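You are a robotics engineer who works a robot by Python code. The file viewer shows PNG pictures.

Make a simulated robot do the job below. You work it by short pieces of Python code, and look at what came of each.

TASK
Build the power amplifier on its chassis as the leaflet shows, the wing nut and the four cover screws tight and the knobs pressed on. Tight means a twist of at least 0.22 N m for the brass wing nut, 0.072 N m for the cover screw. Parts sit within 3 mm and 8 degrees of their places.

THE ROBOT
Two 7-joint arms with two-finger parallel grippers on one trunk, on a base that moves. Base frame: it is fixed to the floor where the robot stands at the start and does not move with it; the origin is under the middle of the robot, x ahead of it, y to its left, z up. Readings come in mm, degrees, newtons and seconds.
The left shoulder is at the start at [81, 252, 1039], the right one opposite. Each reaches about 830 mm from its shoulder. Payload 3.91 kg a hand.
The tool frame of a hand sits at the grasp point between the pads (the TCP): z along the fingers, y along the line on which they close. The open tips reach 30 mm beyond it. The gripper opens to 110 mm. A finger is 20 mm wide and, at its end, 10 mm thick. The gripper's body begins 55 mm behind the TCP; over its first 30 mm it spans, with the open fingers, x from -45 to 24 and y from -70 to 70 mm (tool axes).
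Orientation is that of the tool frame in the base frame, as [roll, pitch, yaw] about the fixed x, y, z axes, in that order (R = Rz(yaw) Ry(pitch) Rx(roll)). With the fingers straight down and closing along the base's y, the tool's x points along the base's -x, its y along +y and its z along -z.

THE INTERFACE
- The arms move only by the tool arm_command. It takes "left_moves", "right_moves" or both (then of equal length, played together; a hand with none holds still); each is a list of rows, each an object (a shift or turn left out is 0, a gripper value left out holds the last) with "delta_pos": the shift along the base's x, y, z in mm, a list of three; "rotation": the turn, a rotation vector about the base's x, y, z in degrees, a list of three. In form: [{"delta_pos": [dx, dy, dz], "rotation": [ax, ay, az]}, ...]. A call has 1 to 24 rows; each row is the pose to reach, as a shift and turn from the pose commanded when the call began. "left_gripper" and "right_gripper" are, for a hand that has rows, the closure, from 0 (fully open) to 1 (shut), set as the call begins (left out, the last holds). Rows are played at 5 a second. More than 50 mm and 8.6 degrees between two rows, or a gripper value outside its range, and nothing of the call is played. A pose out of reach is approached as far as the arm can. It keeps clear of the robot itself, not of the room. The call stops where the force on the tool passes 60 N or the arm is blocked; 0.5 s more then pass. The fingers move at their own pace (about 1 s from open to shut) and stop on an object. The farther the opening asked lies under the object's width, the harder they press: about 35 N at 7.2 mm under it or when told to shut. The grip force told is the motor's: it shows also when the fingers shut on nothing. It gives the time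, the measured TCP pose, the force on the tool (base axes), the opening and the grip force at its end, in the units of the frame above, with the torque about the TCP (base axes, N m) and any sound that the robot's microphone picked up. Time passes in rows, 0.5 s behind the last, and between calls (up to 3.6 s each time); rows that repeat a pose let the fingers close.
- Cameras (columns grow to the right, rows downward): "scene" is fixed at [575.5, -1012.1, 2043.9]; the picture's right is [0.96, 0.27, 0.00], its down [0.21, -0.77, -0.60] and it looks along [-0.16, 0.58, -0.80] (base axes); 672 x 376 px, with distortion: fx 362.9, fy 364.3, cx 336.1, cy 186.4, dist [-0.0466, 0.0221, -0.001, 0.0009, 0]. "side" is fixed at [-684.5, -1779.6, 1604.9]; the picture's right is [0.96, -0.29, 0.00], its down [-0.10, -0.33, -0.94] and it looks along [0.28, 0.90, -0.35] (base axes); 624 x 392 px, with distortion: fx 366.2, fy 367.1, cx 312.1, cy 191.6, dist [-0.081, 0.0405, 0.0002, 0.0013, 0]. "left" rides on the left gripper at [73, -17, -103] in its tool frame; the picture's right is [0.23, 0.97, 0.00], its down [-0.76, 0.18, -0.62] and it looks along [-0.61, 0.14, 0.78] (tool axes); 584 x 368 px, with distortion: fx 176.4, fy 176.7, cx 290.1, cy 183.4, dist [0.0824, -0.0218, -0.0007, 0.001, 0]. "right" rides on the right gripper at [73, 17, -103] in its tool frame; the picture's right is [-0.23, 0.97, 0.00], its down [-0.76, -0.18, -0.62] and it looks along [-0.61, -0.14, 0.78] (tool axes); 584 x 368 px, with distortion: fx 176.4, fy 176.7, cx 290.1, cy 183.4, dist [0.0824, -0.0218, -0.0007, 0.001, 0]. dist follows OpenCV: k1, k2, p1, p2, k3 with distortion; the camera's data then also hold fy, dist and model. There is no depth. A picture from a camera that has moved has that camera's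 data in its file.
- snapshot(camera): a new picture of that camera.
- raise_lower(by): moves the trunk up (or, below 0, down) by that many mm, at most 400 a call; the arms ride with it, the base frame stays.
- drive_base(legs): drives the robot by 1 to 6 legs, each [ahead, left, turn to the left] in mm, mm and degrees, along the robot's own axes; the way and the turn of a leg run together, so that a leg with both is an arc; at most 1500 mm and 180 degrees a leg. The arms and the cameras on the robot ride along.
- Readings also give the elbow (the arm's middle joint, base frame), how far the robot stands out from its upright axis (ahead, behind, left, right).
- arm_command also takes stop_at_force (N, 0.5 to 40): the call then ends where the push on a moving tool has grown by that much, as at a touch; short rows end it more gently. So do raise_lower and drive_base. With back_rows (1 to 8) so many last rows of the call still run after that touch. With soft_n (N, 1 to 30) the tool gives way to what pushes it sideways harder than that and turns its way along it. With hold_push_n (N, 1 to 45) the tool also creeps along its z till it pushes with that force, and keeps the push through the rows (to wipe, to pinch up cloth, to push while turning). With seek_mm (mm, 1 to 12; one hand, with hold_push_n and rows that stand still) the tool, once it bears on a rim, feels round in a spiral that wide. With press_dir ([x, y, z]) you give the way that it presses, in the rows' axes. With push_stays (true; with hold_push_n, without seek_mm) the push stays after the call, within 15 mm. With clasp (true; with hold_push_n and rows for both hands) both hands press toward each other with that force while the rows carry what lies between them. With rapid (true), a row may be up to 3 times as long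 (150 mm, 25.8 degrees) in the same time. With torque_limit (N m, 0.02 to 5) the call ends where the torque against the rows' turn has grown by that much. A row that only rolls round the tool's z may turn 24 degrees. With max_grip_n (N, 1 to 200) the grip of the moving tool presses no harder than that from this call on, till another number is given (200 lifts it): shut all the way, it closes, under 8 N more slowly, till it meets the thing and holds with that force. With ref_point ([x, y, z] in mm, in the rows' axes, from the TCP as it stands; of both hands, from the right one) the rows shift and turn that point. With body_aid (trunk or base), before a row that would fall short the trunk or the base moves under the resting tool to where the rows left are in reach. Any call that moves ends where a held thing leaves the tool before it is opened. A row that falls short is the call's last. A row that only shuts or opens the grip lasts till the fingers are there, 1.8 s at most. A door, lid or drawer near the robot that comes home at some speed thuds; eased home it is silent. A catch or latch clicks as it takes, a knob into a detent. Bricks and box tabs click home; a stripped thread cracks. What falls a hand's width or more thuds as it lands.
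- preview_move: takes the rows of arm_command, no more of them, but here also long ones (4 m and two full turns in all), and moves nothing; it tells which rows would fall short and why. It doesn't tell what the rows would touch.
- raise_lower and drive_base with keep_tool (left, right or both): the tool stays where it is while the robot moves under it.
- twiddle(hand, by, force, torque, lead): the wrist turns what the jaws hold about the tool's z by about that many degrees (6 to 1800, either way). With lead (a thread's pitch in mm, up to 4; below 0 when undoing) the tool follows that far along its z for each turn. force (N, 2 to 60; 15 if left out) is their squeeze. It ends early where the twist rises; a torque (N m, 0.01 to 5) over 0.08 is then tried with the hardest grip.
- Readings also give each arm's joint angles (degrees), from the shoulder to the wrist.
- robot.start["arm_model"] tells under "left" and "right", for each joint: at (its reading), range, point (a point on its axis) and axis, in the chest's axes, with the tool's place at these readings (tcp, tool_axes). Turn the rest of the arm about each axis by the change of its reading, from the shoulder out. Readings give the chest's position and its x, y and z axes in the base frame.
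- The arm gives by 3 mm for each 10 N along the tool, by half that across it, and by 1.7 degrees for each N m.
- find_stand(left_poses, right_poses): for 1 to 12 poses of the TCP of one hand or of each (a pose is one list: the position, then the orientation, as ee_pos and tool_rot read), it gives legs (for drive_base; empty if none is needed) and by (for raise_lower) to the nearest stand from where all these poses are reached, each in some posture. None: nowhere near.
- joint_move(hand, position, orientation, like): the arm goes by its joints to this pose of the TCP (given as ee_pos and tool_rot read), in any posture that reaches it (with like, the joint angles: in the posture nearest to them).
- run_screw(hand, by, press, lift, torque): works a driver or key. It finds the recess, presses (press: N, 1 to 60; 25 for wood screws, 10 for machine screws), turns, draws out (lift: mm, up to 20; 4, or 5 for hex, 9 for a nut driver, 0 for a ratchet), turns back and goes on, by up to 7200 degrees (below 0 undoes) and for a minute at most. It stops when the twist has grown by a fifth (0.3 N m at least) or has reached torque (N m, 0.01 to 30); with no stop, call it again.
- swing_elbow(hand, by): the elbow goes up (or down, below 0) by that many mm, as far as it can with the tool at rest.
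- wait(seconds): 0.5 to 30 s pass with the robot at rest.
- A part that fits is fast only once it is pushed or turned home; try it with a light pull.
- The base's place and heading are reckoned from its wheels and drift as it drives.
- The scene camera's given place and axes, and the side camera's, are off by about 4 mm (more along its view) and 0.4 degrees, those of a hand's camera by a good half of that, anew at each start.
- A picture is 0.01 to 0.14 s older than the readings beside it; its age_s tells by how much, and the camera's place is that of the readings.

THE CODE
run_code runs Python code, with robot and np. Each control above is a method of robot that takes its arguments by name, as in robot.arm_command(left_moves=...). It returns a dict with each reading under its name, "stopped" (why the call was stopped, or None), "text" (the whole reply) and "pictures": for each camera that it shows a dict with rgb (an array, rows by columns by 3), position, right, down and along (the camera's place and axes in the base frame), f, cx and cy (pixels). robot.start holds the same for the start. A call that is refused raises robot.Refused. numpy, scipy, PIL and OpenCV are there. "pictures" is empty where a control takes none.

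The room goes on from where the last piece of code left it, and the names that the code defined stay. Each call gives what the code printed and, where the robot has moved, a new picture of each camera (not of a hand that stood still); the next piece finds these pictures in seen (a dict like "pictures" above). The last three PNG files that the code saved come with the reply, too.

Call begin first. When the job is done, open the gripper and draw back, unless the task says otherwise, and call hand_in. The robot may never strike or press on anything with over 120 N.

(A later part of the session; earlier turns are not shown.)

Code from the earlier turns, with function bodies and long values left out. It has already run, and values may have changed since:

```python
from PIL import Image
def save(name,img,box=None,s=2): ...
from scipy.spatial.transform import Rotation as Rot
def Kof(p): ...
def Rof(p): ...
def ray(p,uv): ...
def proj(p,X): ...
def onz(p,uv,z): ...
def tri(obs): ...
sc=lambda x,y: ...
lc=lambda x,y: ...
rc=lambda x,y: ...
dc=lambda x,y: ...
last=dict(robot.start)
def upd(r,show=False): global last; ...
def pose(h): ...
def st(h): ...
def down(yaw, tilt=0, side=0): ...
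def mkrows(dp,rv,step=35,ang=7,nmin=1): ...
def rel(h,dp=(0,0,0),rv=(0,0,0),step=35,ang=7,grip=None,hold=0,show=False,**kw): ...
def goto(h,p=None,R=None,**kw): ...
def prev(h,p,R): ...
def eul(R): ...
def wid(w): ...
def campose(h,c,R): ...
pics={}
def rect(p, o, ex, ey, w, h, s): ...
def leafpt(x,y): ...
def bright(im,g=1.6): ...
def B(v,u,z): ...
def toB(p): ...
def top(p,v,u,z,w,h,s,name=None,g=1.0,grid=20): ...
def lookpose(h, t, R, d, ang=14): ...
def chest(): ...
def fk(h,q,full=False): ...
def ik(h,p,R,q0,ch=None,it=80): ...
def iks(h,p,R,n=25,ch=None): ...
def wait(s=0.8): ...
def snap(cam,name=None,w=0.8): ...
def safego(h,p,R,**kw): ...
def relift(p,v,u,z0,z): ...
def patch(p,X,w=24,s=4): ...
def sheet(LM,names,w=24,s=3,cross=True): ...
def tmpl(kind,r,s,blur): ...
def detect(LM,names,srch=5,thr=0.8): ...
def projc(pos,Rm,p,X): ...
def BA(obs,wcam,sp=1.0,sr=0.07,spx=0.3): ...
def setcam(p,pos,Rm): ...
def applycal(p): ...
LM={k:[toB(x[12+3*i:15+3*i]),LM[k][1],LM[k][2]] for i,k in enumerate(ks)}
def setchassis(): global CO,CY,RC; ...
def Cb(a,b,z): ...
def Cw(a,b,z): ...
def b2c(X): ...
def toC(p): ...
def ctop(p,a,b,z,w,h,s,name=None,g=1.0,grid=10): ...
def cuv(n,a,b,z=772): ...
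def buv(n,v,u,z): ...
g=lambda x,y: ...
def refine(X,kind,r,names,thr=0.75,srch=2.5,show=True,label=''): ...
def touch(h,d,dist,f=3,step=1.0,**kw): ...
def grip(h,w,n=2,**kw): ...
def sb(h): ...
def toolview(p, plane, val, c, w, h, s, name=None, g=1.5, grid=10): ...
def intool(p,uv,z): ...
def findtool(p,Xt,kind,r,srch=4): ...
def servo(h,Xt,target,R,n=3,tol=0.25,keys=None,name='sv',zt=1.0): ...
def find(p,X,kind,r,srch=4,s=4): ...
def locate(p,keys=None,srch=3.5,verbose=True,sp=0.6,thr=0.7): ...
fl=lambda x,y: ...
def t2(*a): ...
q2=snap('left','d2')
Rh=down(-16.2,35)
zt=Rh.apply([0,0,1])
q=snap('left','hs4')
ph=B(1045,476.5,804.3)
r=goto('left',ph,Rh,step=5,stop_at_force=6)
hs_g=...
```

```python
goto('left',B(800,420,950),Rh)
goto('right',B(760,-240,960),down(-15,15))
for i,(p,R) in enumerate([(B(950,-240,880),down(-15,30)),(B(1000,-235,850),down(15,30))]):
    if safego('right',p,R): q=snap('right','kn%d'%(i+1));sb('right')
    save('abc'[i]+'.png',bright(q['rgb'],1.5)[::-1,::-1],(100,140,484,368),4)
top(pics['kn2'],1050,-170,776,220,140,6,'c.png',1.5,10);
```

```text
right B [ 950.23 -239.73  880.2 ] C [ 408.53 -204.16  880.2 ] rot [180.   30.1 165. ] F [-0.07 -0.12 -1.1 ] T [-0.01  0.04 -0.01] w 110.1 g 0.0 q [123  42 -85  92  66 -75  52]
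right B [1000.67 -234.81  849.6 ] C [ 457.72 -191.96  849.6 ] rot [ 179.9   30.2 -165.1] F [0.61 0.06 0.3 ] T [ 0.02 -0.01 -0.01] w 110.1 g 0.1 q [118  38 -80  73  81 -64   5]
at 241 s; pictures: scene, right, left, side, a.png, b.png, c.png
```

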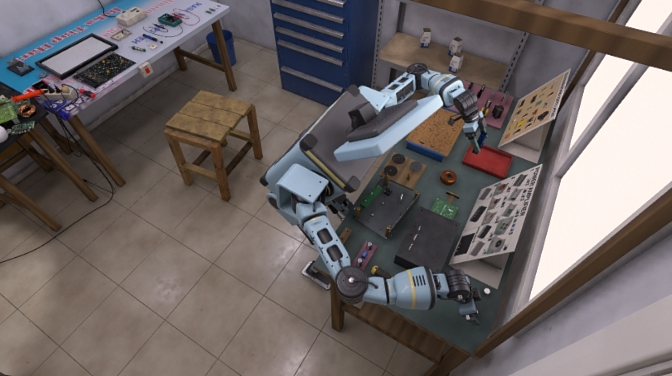

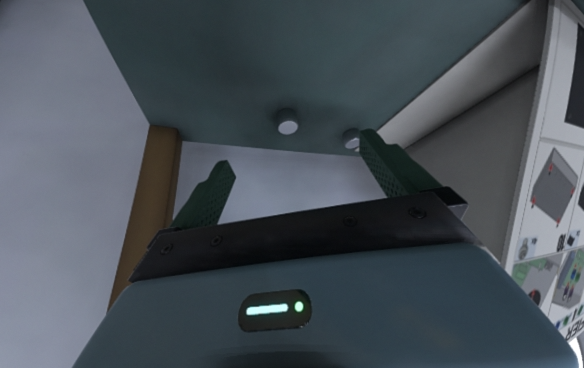

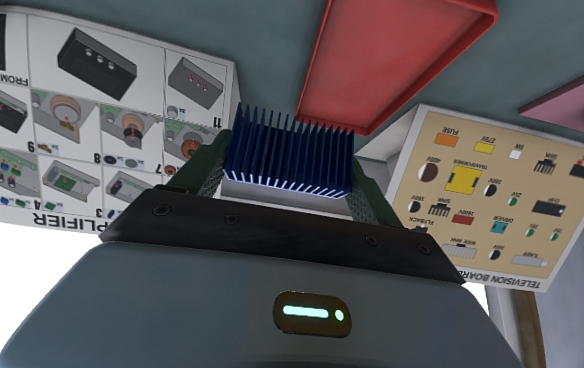

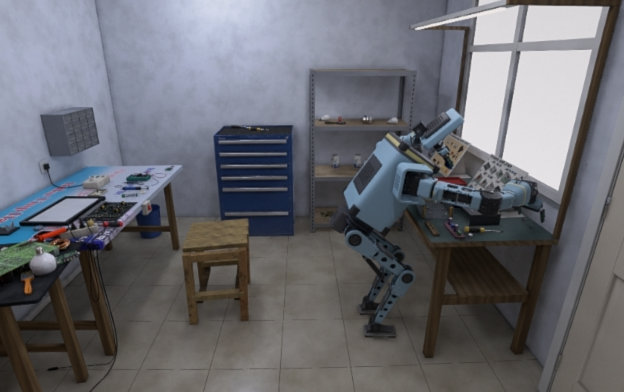

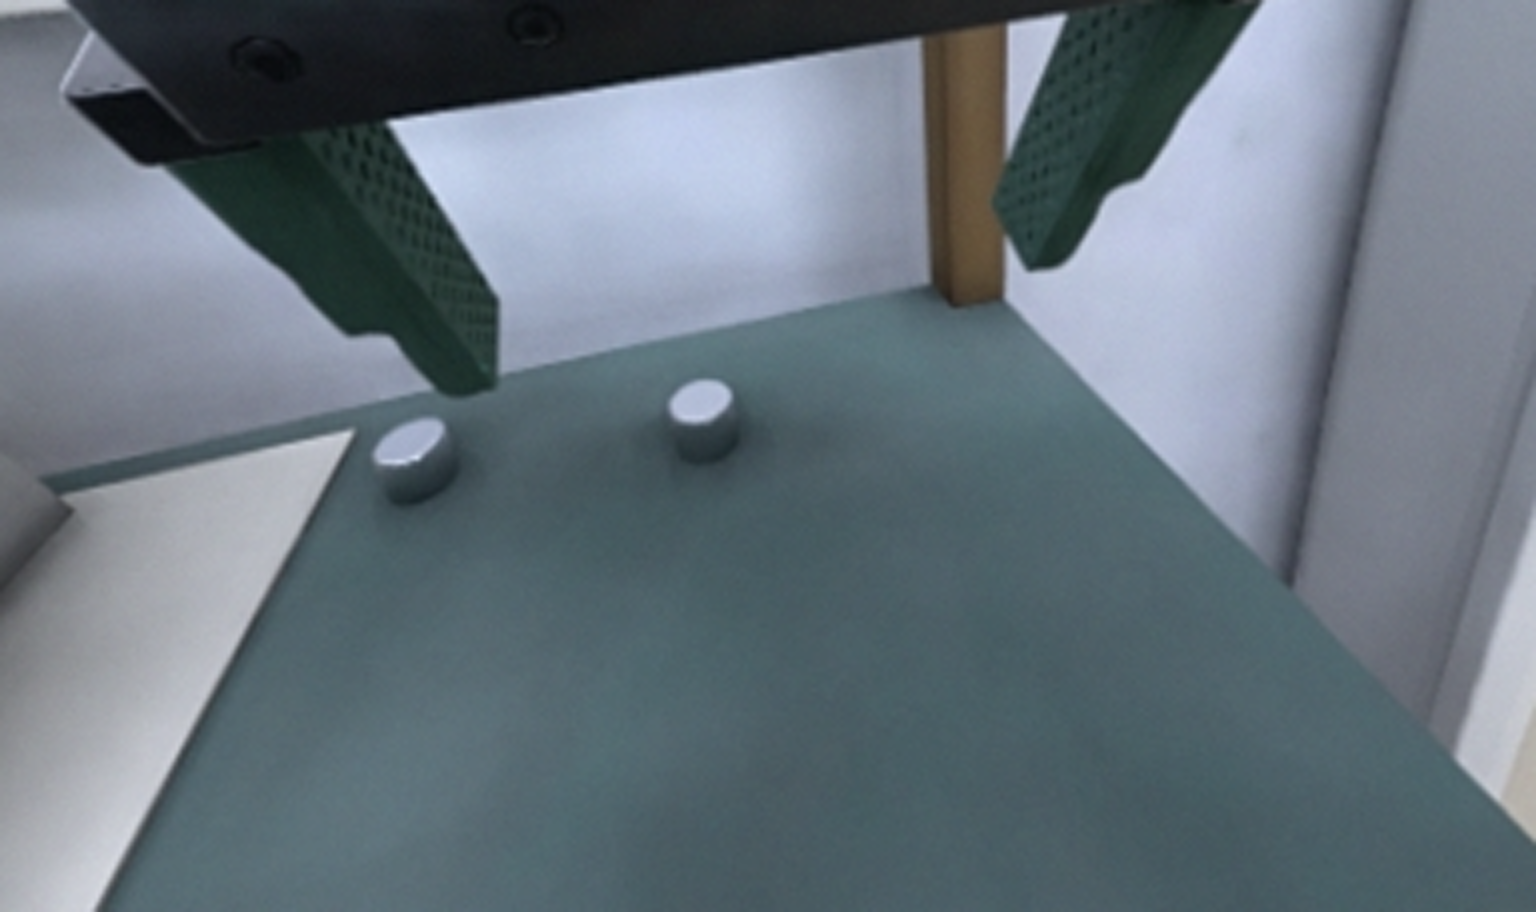

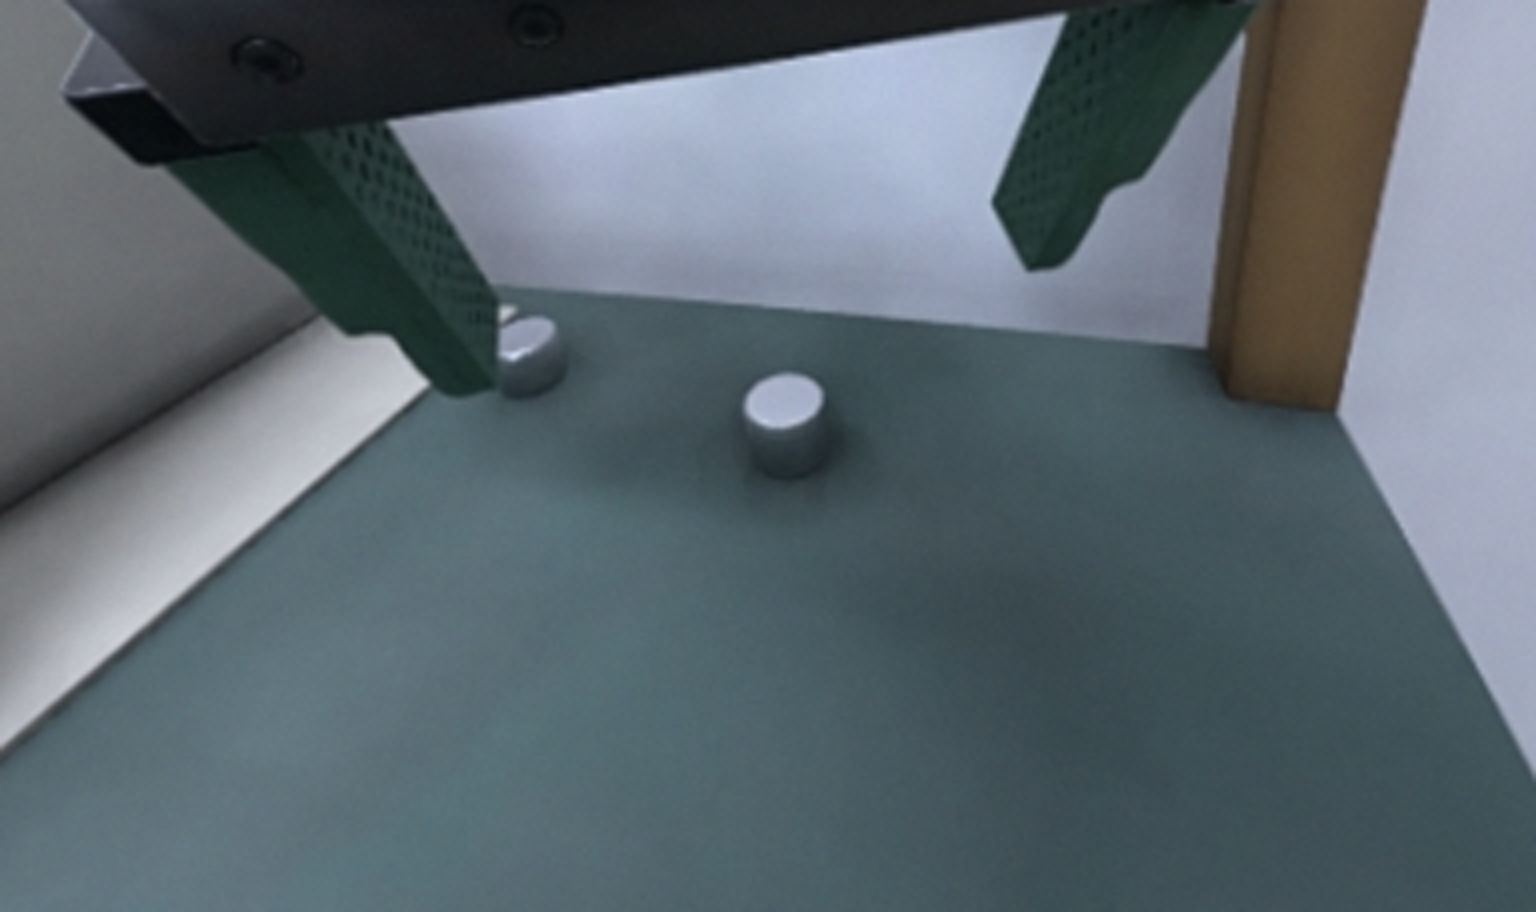

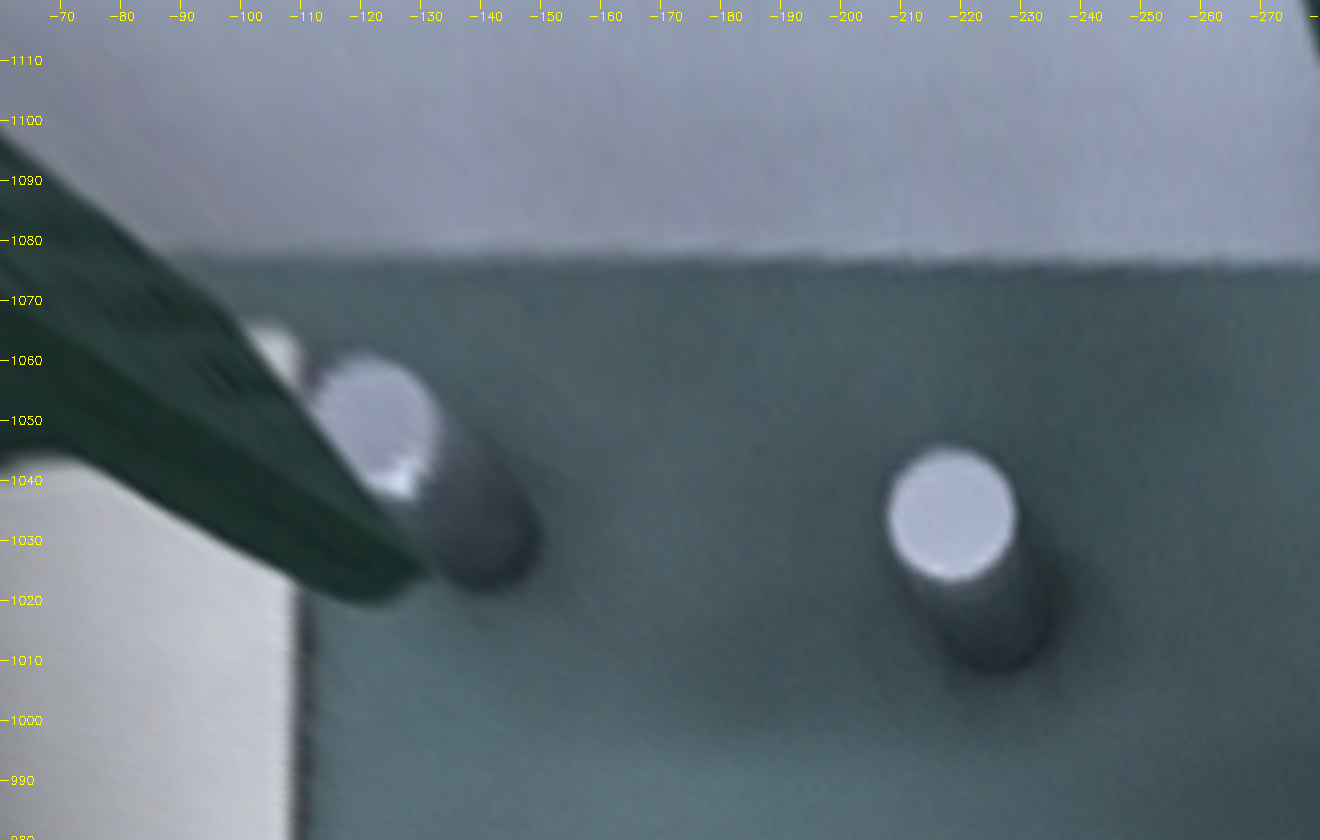

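```python
k2=refine([1034,-218.5,776],'bright',10.8,['kn1','kn2','r3'],label='k2')
Rk=down(-15,15)
def at(R,Xt,target): return np.array(target)-R.apply(Xt)
pk=at(Rk,[1,0,24.5],B(1034,-218.5,768.5));print(toB(pk),prev('right',pk,Rk))
goto('right',pk+[0,0,40],Rk,grip=wid(44));q=snap('right','kn3');f=find(q,[1034,-218.5,776],'bright',10.8);print(f,toB(q['pt']))
d=B(*f[2])-B(1034,-218.5,776)
rel('right',pk+d-q['pt']+[0,0,15],step=10)
r=touch('right',[0,0,-1],15,4,1.5);sb('right')
grip('right',0,3,max_grip_n=20);sb('right');zk=pose('right')[0][2]
rel('right',[0,0,40],step=10);sb('right')
```

```text
k2 too few
[1028.62 -218.5   792.42] every row is in reach
(array([288.4 , 133.53]), 0.9819869995117188, array([1032.7 , -218.92,  776.  ]), np.float64(0.964126766359244)) [1028.08 -218.66  831.86]
right B [1029.26 -218.66  792.9 ] C [ 483.67 -171.83  792.9 ] rot [179.8  14.6 165.1] F [-0.05  0.19  0.6 ] T [ 0.03 -0.03  0.  ] w 44.6 g 0.1 q [118  18 -85  45  77 -75  28]
right B [1028.78 -218.79  792.7 ] C [ 483.21 -172.02  792.7 ] rot [179.8  14.6 165.1] F [-0.08  0.29 -0.5 ] T [0. 0. 0.] w 20.9 g 17.1 q [118  18 -85  45  77 -75  28]
right B [1027.25 -218.89  834.2 ] C [ 481.71 -172.34  834.2 ] rot [179.8  14.6 165.1] F [ 0.1   0.03 -0.8 ] T [ 0.02 -0.01  0.01] w 20.9 g 17.8 q [123  19 -86  47  80 -78  28]
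at 250 s; pictures: scene, right, side
```

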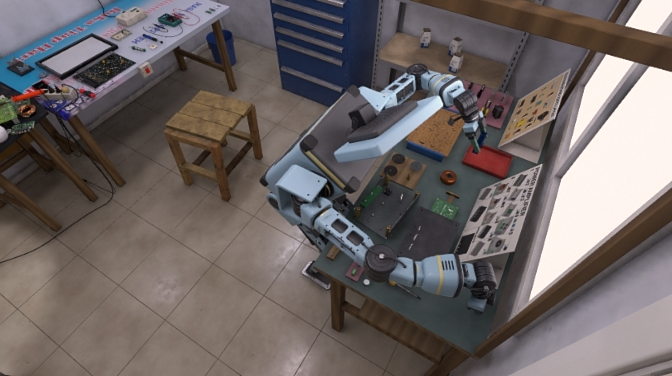

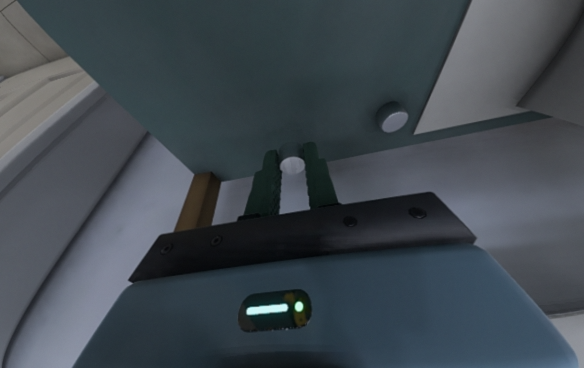

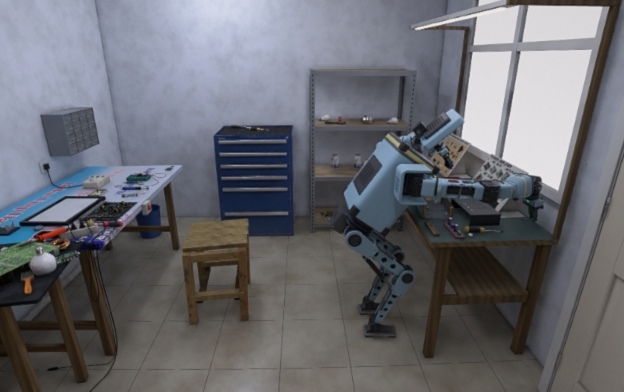

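```python
goto('right',B(865,-305,830),Rk);goto('right',B(865,-305,zk+5),Rk,step=10)
r=touch('right',[0,0,-1],9,2.5,0.6);sb('right')
grip('right',40,3);rel('right',[0,0,50],step=10)
Rk3=down(35,45);pk3=at(Rk3,[4,0,27.5],B(1049.5,-122.5,768.3));print(toB(pk3))
z3=Rk3.apply([0,0,1])
goto('right',B(940,-260,870),down(10,30))
print(prev('right',pk3-50*z3,Rk3))
goto('right',pk3-50*z3,Rk3,grip=wid(38));sb('right')
q=snap('right','kn4');f=find(q,[1049.5,-122.5,776],'bright',10.8);print(f,toB(q['pt']))
```

```text
STOPPED: stopped in row 9 (right hand): the force on the tool changed by as much as was asked; the commanded pose now lies on the row's line, as far along as the tool got
right B [ 867.96 -304.01  792.5 ] C [ 336.47 -279.71  792.5 ] rot [179.9  15.  165.3] F [-0.59  0.26  1.2 ] T [-0.01  0.02 -0.01] w 20.9 g 17.4 q [117  54 -88 101  74 -76  48]
[1038.82 -135.23  790.57]
every row is in reach
right B [1015.58 -162.17  825.2 ] C [ 461.92 -117.93  825.2 ] rot [-179.9   45.2 -145.4] F [-0.81 -0.84 -0.4 ] T [ 0.04 -0.01 -0.03] w 38.0 g 0.1 q [110  33 -75  68  91 -49 -22]
(array([290.53, 136.9 ]), 0.6162829995155334, array([1048.27, -124.68,  776.  ]), np.float64(0.580647988018001)) [1015.21 -162.15  824.98]
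at 261 s; pictures: scene, right, side
```

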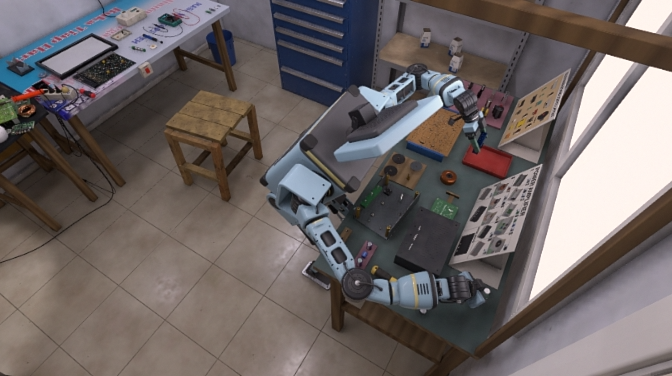

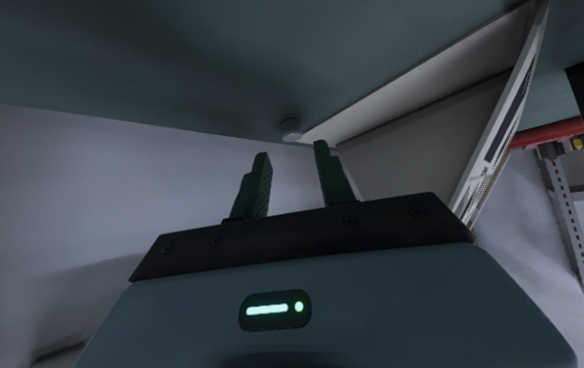

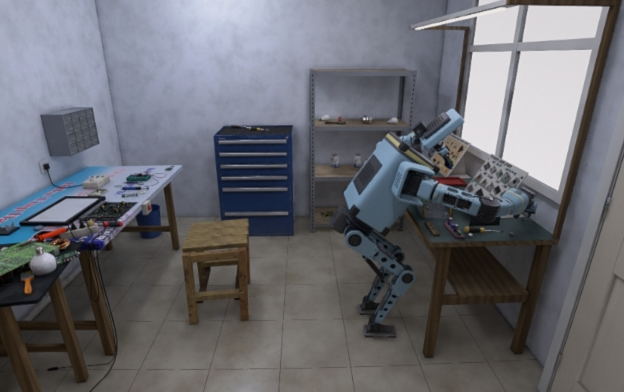

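```python
pk3=at(Rk3,[3,0,28],B(1049,-123,768.8))
goto('right',pk3-22*z3,Rk3,grip=wid(34),step=8,stop_at_force=4)
r=goto('right',pk3,Rk3,step=1.5,stop_at_force=3);sb('right')
grip('right',0,3,max_grip_n=20);sb('right');zk=pose('right')[0][2]
q=snap('right');save('a.png',bright(q['rgb'],2),(200,60,400,220),5)
if 15<last['right_width']<25:
    rel('right',[0,0,6],step=3);rel('right',-50*z3,step=10);sb('right')
```

```text
right B [1037.48 -136.12  789.5 ] C [479.81 -88.97 789.5 ] rot [-180.    45.2 -145. ] F [-0.68 -0.18  0.6 ] T [0.   0.   0.04] w 33.9 g 0.1 q [108  25 -76  57  93 -46 -28]
right B [1037.84 -135.92  789.3 ] C [480.13 -88.72 789.3 ] rot [ 180.    45.1 -145. ] F [-0.68 -0.18 -0.5 ] T [-0.03  0.04  0.  ] w 20.9 g 21.1 q [108  25 -76  57  93 -46 -28]
right B [1013.48 -162.84  831.2 ] C [ 459.94 -118.89  831.2 ] rot [-179.9   45.1 -144.9] F [ 0.29  0.08 -0.1 ] T [0.01 0.04 0.01] w 20.9 g 20.4 q [110  33 -75  69  92 -49 -22]
at 271 s; pictures: scene, right, side, a.png
```

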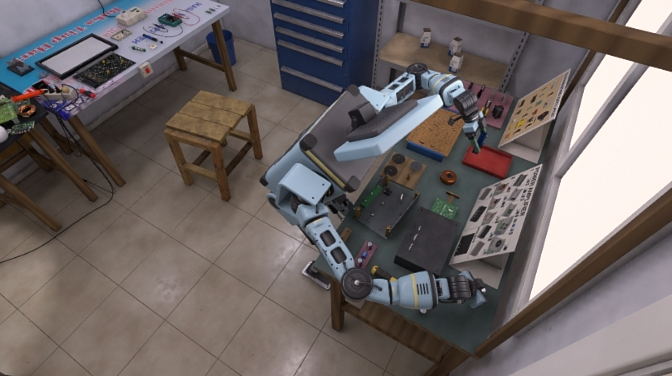

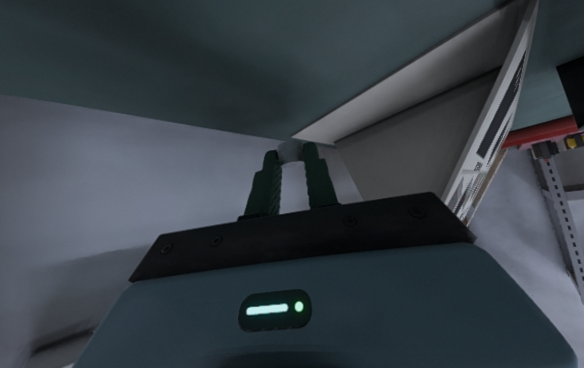

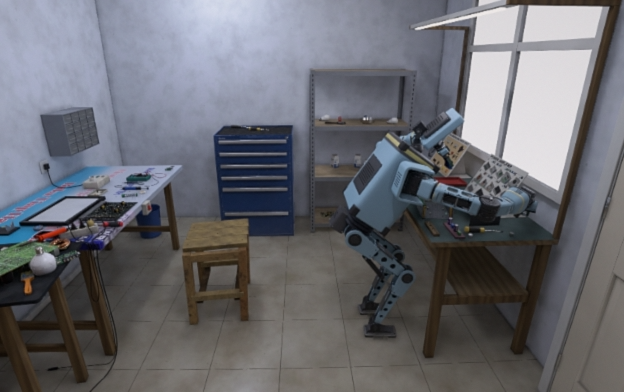

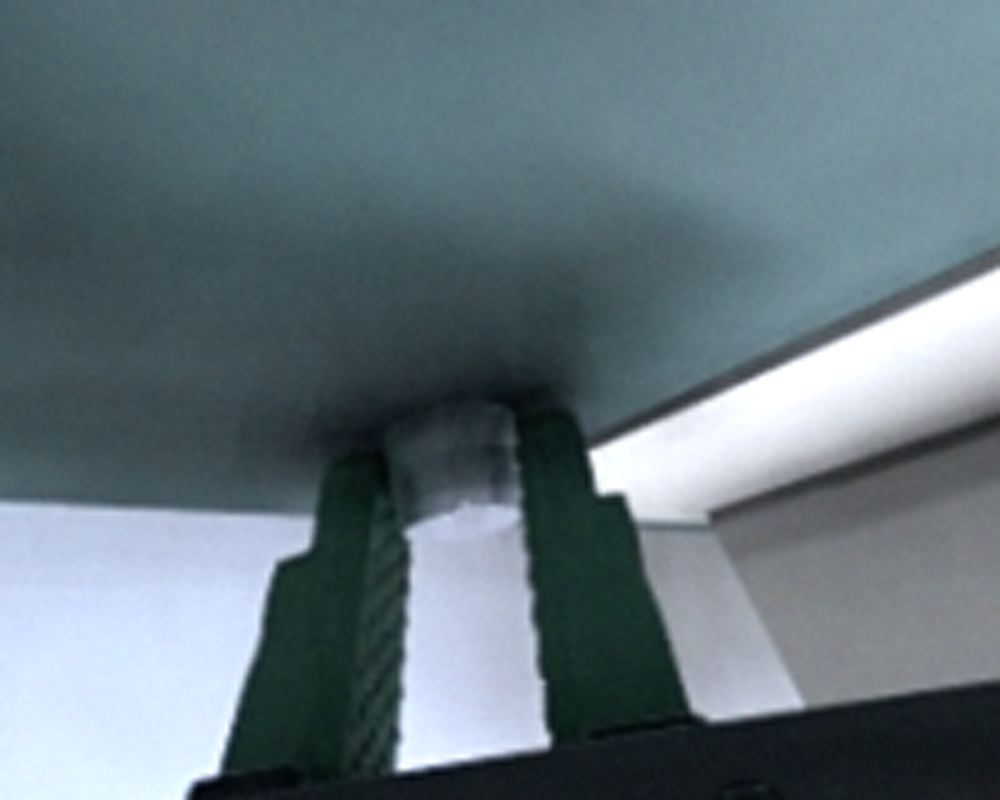

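```python
goto('right',B(970,-240,845),Rk3);goto('right',B(872,-252,835),Rk3);goto('right',B(872,-252,zk+5),Rk3,step=10)
r=touch('right',[0,0,-1],9,2.5,0.6);sb('right')
grip('right',36,3);rel('right',[0,0,60],step=10)
goto('right',B(800,-270,960),down(-15,20));
r=upd(robot.drive_base(legs=[[-115,0,0]]));print(last['robot x, y, heading']);sb('left');sb('right')
goto('right',B(640,-120,950),down(-15,10),grip=0)
q=snap('right','d3')
for k in LM:
    f=find(q,*LM[k],8)
    if f and f[1]>0.8: print(k,round(f[1],2),f[2]-LM[k][0])
```

```text
STOPPED: stopped in row 13 (right hand): the force on the tool changed by as much as was asked; the commanded pose now lies on the row's line, as far along as the tool got
right B [ 872.82 -252.6   789.4 ] C [ 333.81 -228.14  789.4 ] rot [-179.8   44.9 -144.6] F [-0.36 -0.2   0.8 ] T [ 0.02 -0.01  0.02] w 20.9 g 20.1 q [100  62 -76 104  87 -42 -14]
[165.1, -41.1, -14.6]
left B [683.16 423.55 950.9 ] C [ 47.95 413.29 950.9 ] rot [179.9  35.  163.7] F [-0.06 -0.53 -1.1 ] T [-0.    0.01  0.  ] w 89.8 g 21.4 q [123  84 -74 120  77 -74  36]
right B [ 685.78 -268.97  960.1 ] C [ 151.13 -271.5   960.1 ] rot [179.8  20.2 164.9] F [ 0.15 -0.17  0.  ] T [ 0.04 -0.02 -0.01] w 36.0 g 0.0 q [127  57 -72 118  83 -97  59]
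capA 0.88 [0.36 0.45 0.  ]
capB 0.86 [0.73 0.52 0.  ]
h1 0.99 [-0.45  0.51  0.  ]
h3 0.99 [-0.09  0.56  0.  ]
h4 0.99 [0.1  0.54 0.  ]
h5 0.99 [0.13 0.44 0.  ]
pBL 0.92 [-0.42  0.09  0.  ]
pBR 0.98 [0.24 0.29 0.  ]
soBR 0.8 [0.22 0.36 0.  ]
at 286 s; pictures: scene, right, left, side
```

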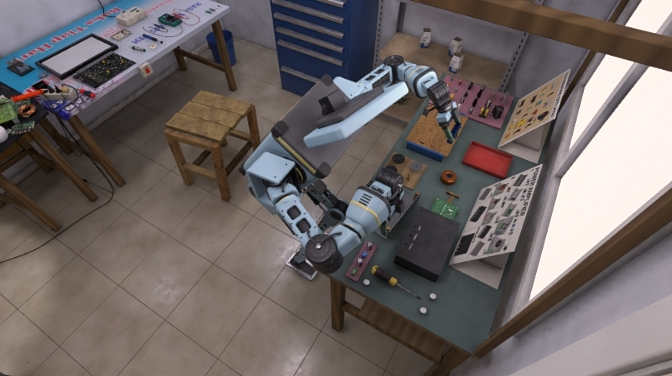

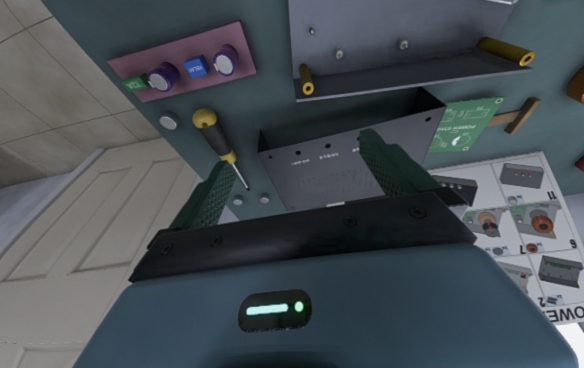

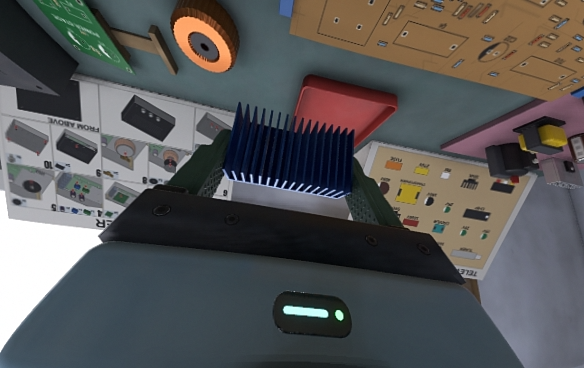

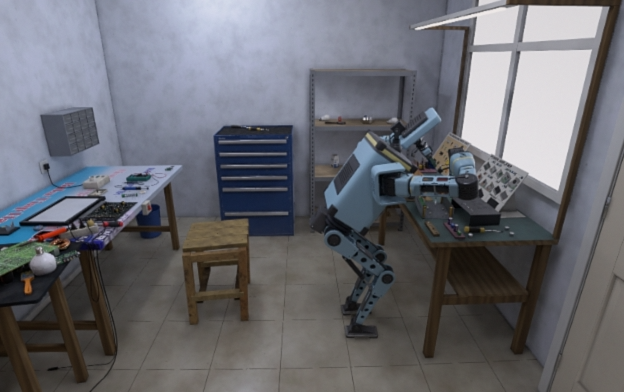

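```python
goto('right',B(640,-200,1000),down(0,25))
Rl=down(-100,95);pl=B(640,130,1020)
Rr=down(65,65);pr=B(620,-40,960)
print(prev('left',pl,Rl));print(prev('right',pr,Rr))
```

```text
every row is in reach
every row is in reach
at 288 s; pictures: scene, right, side
```

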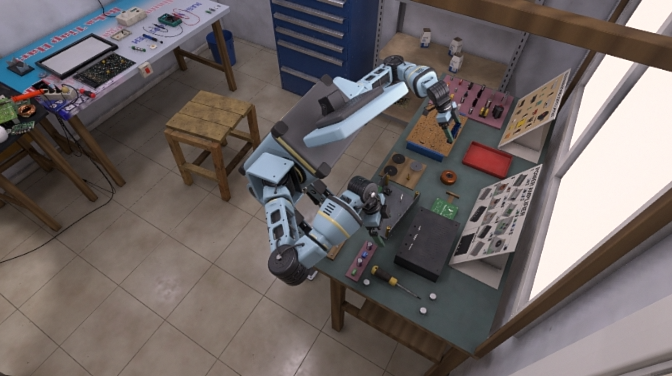

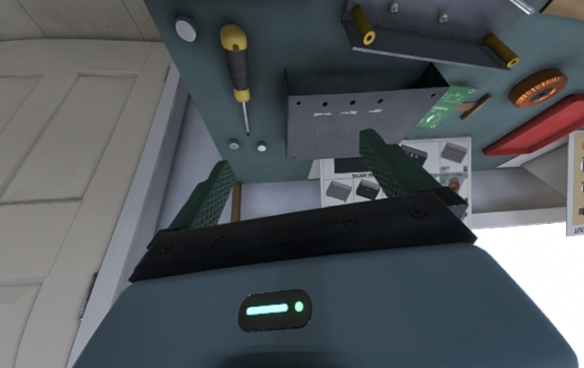

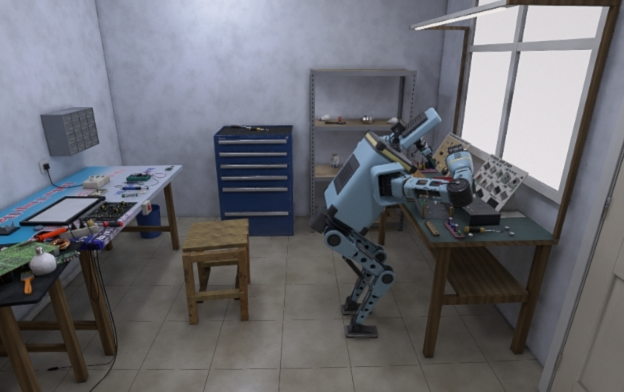

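```python
goto('left',pl,Rl);goto('right',B(620,10,990),Rr);sb('left');sb('right')
q=snap('right','hsu');ql=snap('left','hsl')
# heat sink frame in the left tool
Rhs=hs_g[1].inv()*Rot.from_euler('z',-16.5,degrees=True); chs=hs_g[1].inv().apply(B(1054,475.5,760)-hs_g[0])
pL,RL=pose('left');o=pL+RL.apply(chs);Rw=RL*Rhs
Image.fromarray(bright(rect(q,o,Rw.apply([0,1,0]),Rw.apply([1,0,0]),130,60,10),2.5)).save('a.png')
```

```text
left B [ 642.19  129.42 1019.2 ] C [  50.13  116.34 1019.2 ] rot [  1.2  84.9 -98.6] F [ 0.76 -0.52 -1.  ] T [ 0.03 -0.02  0.01] w 89.8 g 21.2 q [ 86  60 -47 119 154 -35 -70]
right B [618.81   9.17 989.5 ] C [ 44.47  -6.03 989.5 ] rot [ 179.7   64.9 -115.2] F [0.31 0.39 0.6 ] T [ 0.01  0.02 -0.02] w 110.3 g 0.2 q [110  40 -66 125  86 -44   4]
at 296 s; pictures: scene, right, left, side, a.png
```

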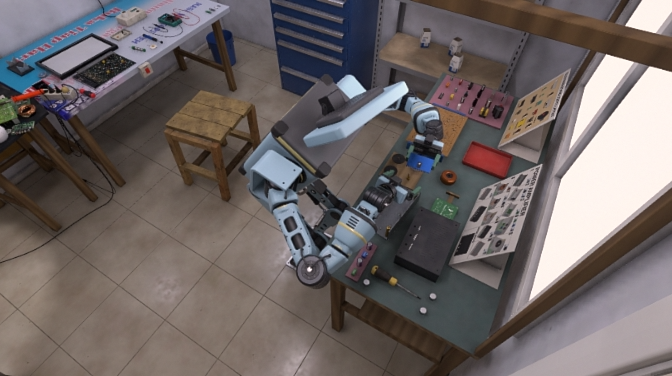

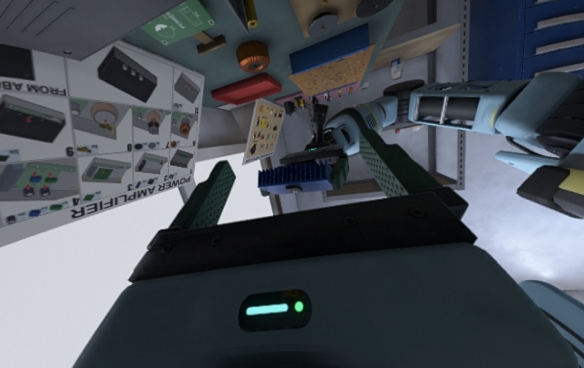

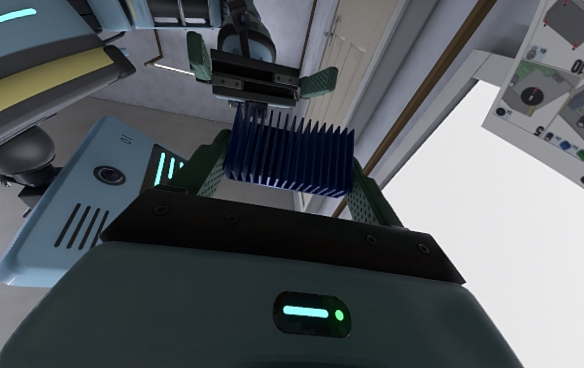

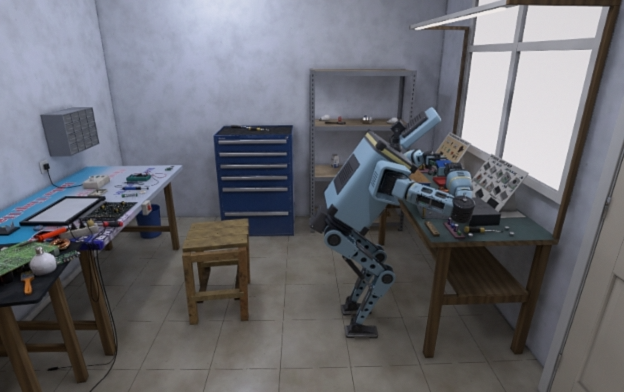

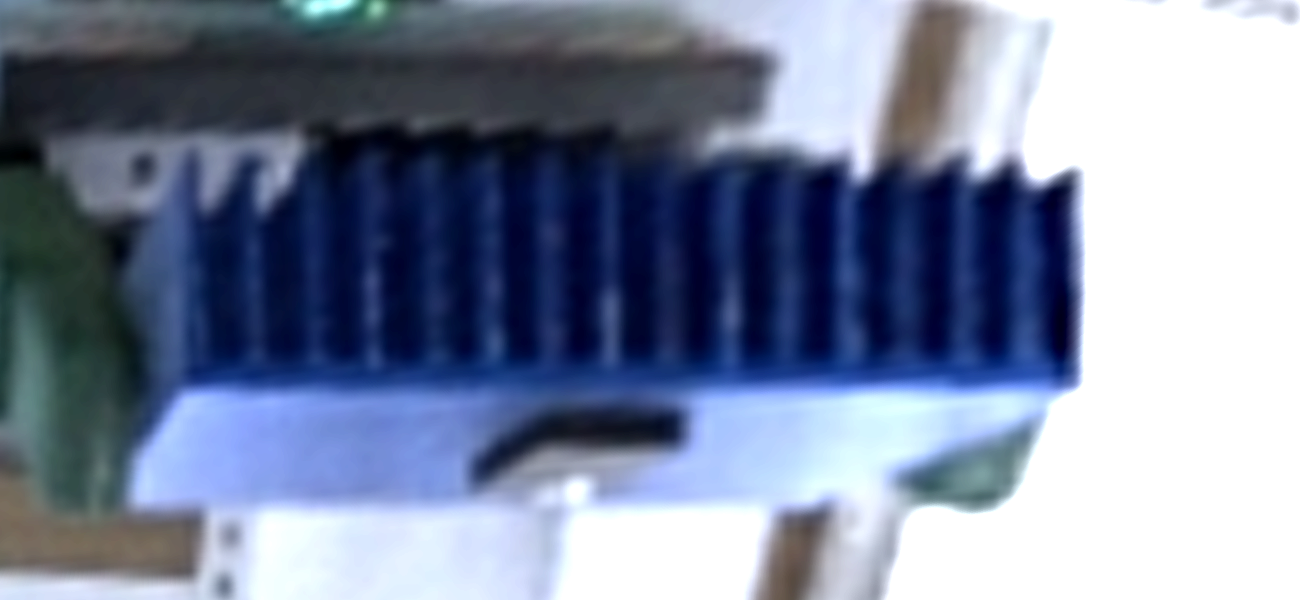

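```python
goto('right',B(640,-200,1000),down(0,25));goto('right',B(620,-300,1000),down(-15,15))
Rh=hs_g[1];goto('left',B(660,235,950),Rh);sb('left')
goto('left',B(666,235,850),Rh);q=snap('left');goto('left',B(666,235,hs_g[0][2]+6),Rh,step=8,stop_at_force=5)
r=touch('left',[0,0,-1],12,3,0.6);sb('left')
```

```text
left B [658.09 236.59 951.5 ] C [ 50.3  224.68 951.5 ] rot [-179.7   34.7  163.4] F [ 0.98 -0.57 -2.2 ] T [0.03 0.02 0.  ] w 89.8 g 20.8 q [130  60 -78 134  70 -89  71]
STOPPED: stopped in row 14 (left hand): the force on the tool changed by as much as was asked; the commanded pose now lies on the row's line, as far along as the tool got
left B [666.13 234.81 805.8 ] C [ 58.51 224.08 805.8 ] rot [179.9  35.1 162.9] F [0.6  0.47 0.1 ] T [0.08 0.01 0.  ] w 89.8 g 21.4 q [115  60 -91 134  46 -77  77]
at 311 s; pictures: scene, right, left, side
```

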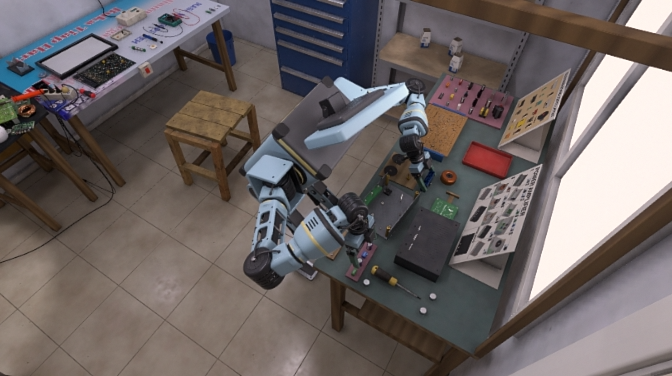

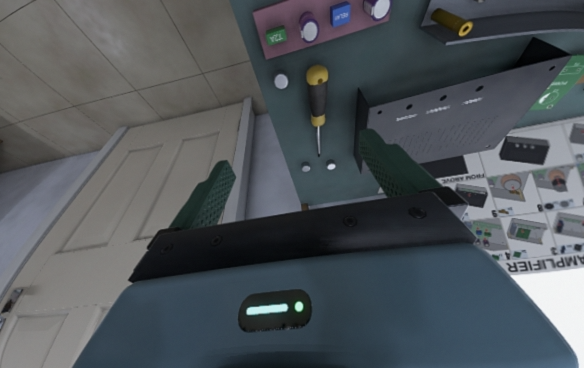

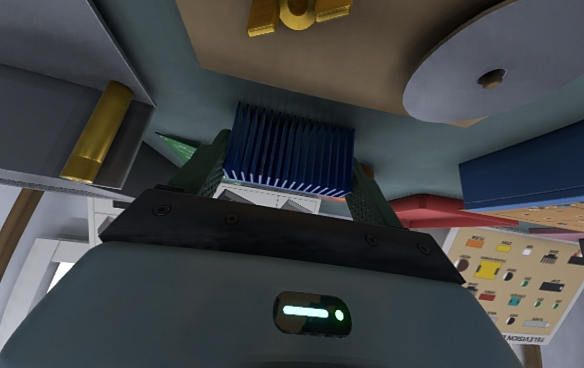

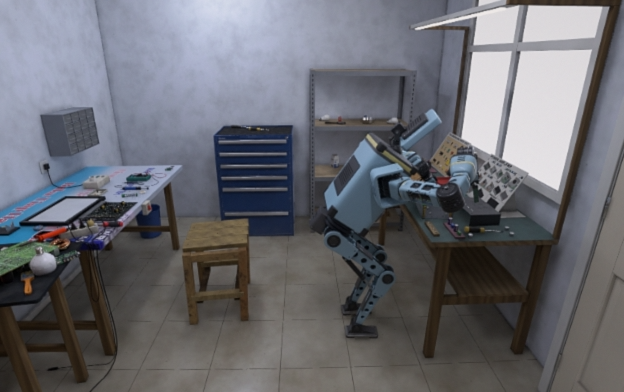

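```python
grip('left',104,3);rel('left',B(-25,0,70),step=10)
goto('left',B(690,230,910),down(-50,10),grip=0);q=snap('left','hs5');locate(q)
goto('left',B(690,235,895),down(-135,10));q=snap('left','hs6');locate(q);sb('left')
top(pics['hs5'],675,235,810,160,100,7,'a.png',2);top(pics['hs6'],675,235,810,160,100,7,'b.png',2);
```

```text
located ['pBL', 'pBR', 'tor'] [ 0.3  -0.59  0.65] res px 0.28
no landmarks
left B [690.14 234.82 894.  ] C [ 82.27 227.59 894.  ] rot [179.7  10.   45.2] F [-0.62  0.77  0.5 ] T [-0.01 -0.01  0.02] w 109.8 g 0.2 q [124  49 -79 101 100 -97 -66]
at 320 s; pictures: scene, left, side, a.png, b.png
```

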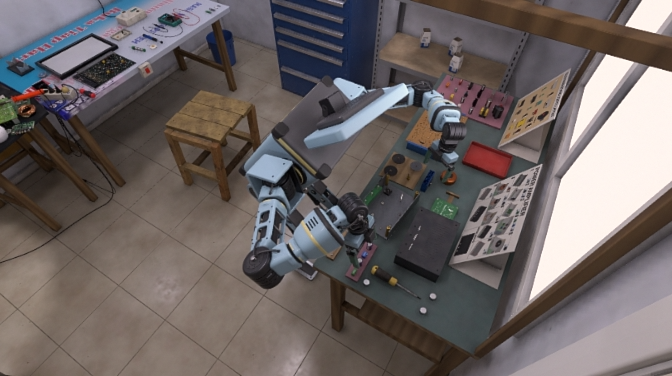

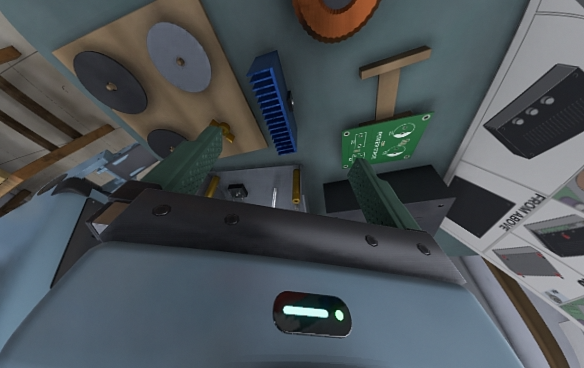

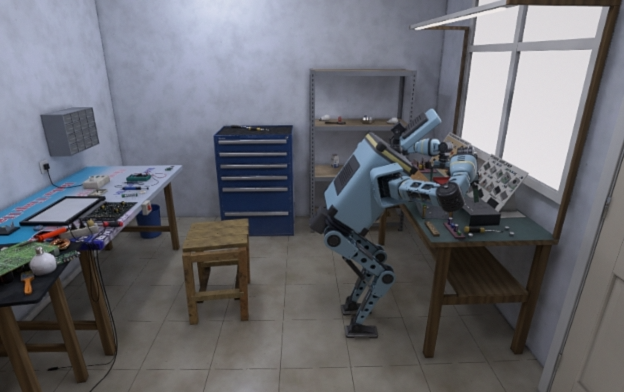

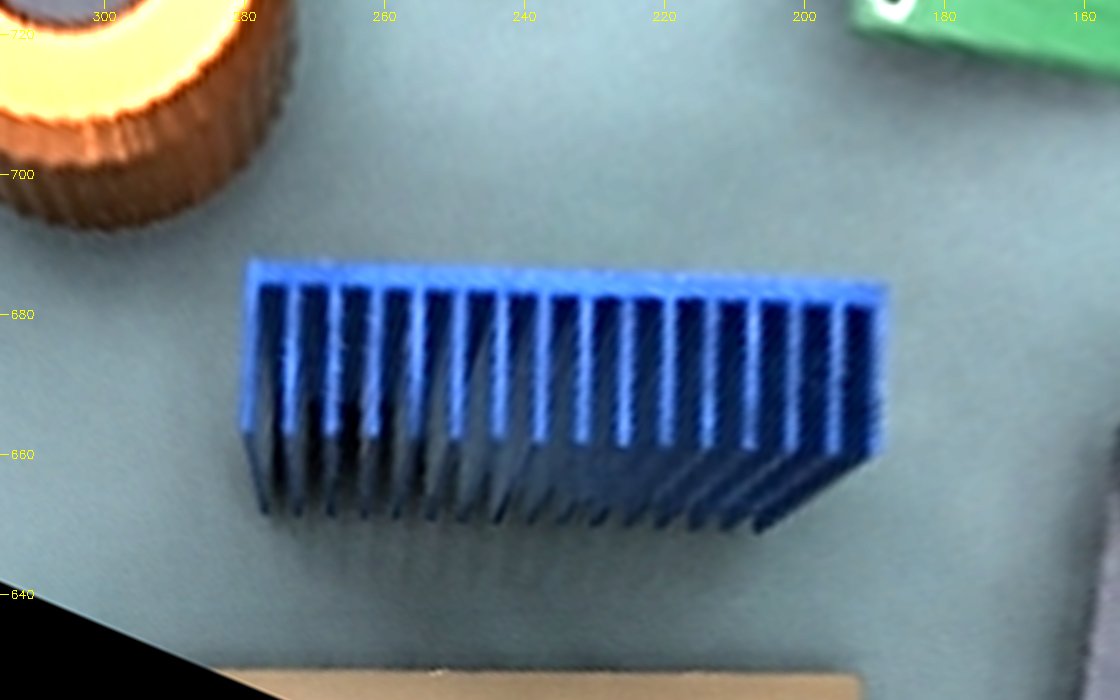

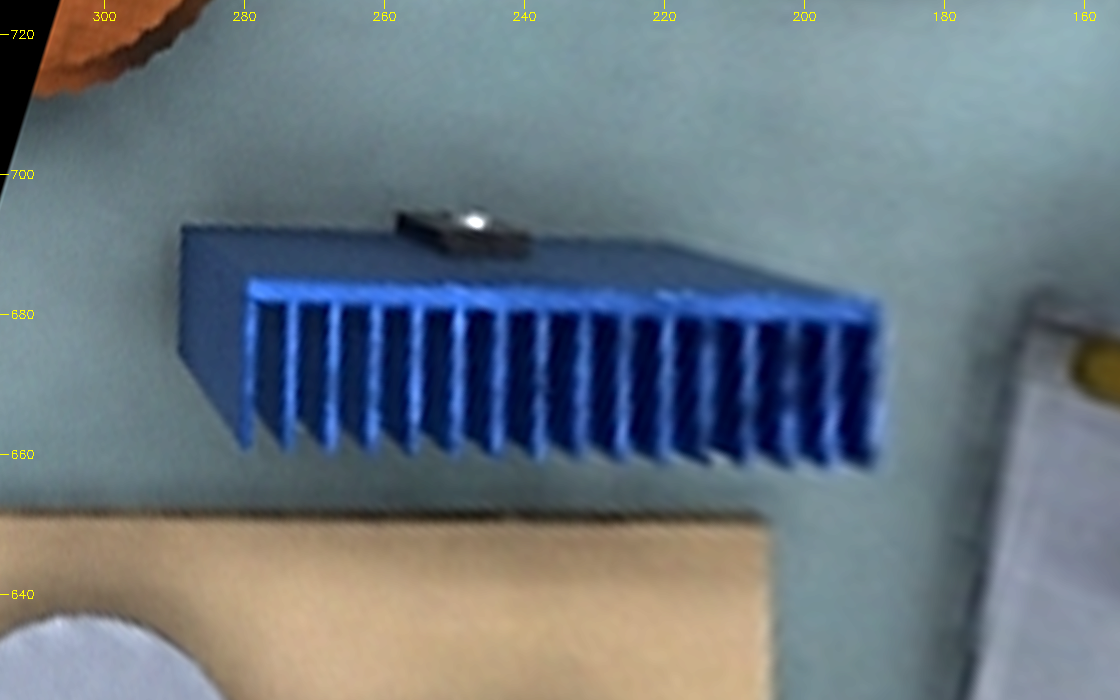

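```python
R=down(-107.2)
goto('left',B(673,234.5,862),R,grip=wid(42));q=snap('left','hs7');sb('left')
toolview(q,'z',toB(q['pt'])[2]-812,(0,0),70,120,8,'a.png',2);print(toB(q['pt']))
```

```text
left B [673.11 235.02 863.1 ] C [ 65.39 225.31 863.1 ] rot [180.   -0.5  72.8] F [ 0.27 -0.24  0.  ] T [ 0.01 -0.03  0.  ] w 42.5 g 0.0 q [126  49 -85 109  92 -96 -32]
[673.17 235.36 863.28]
at 322 s; pictures: scene, left, side, a.png
```

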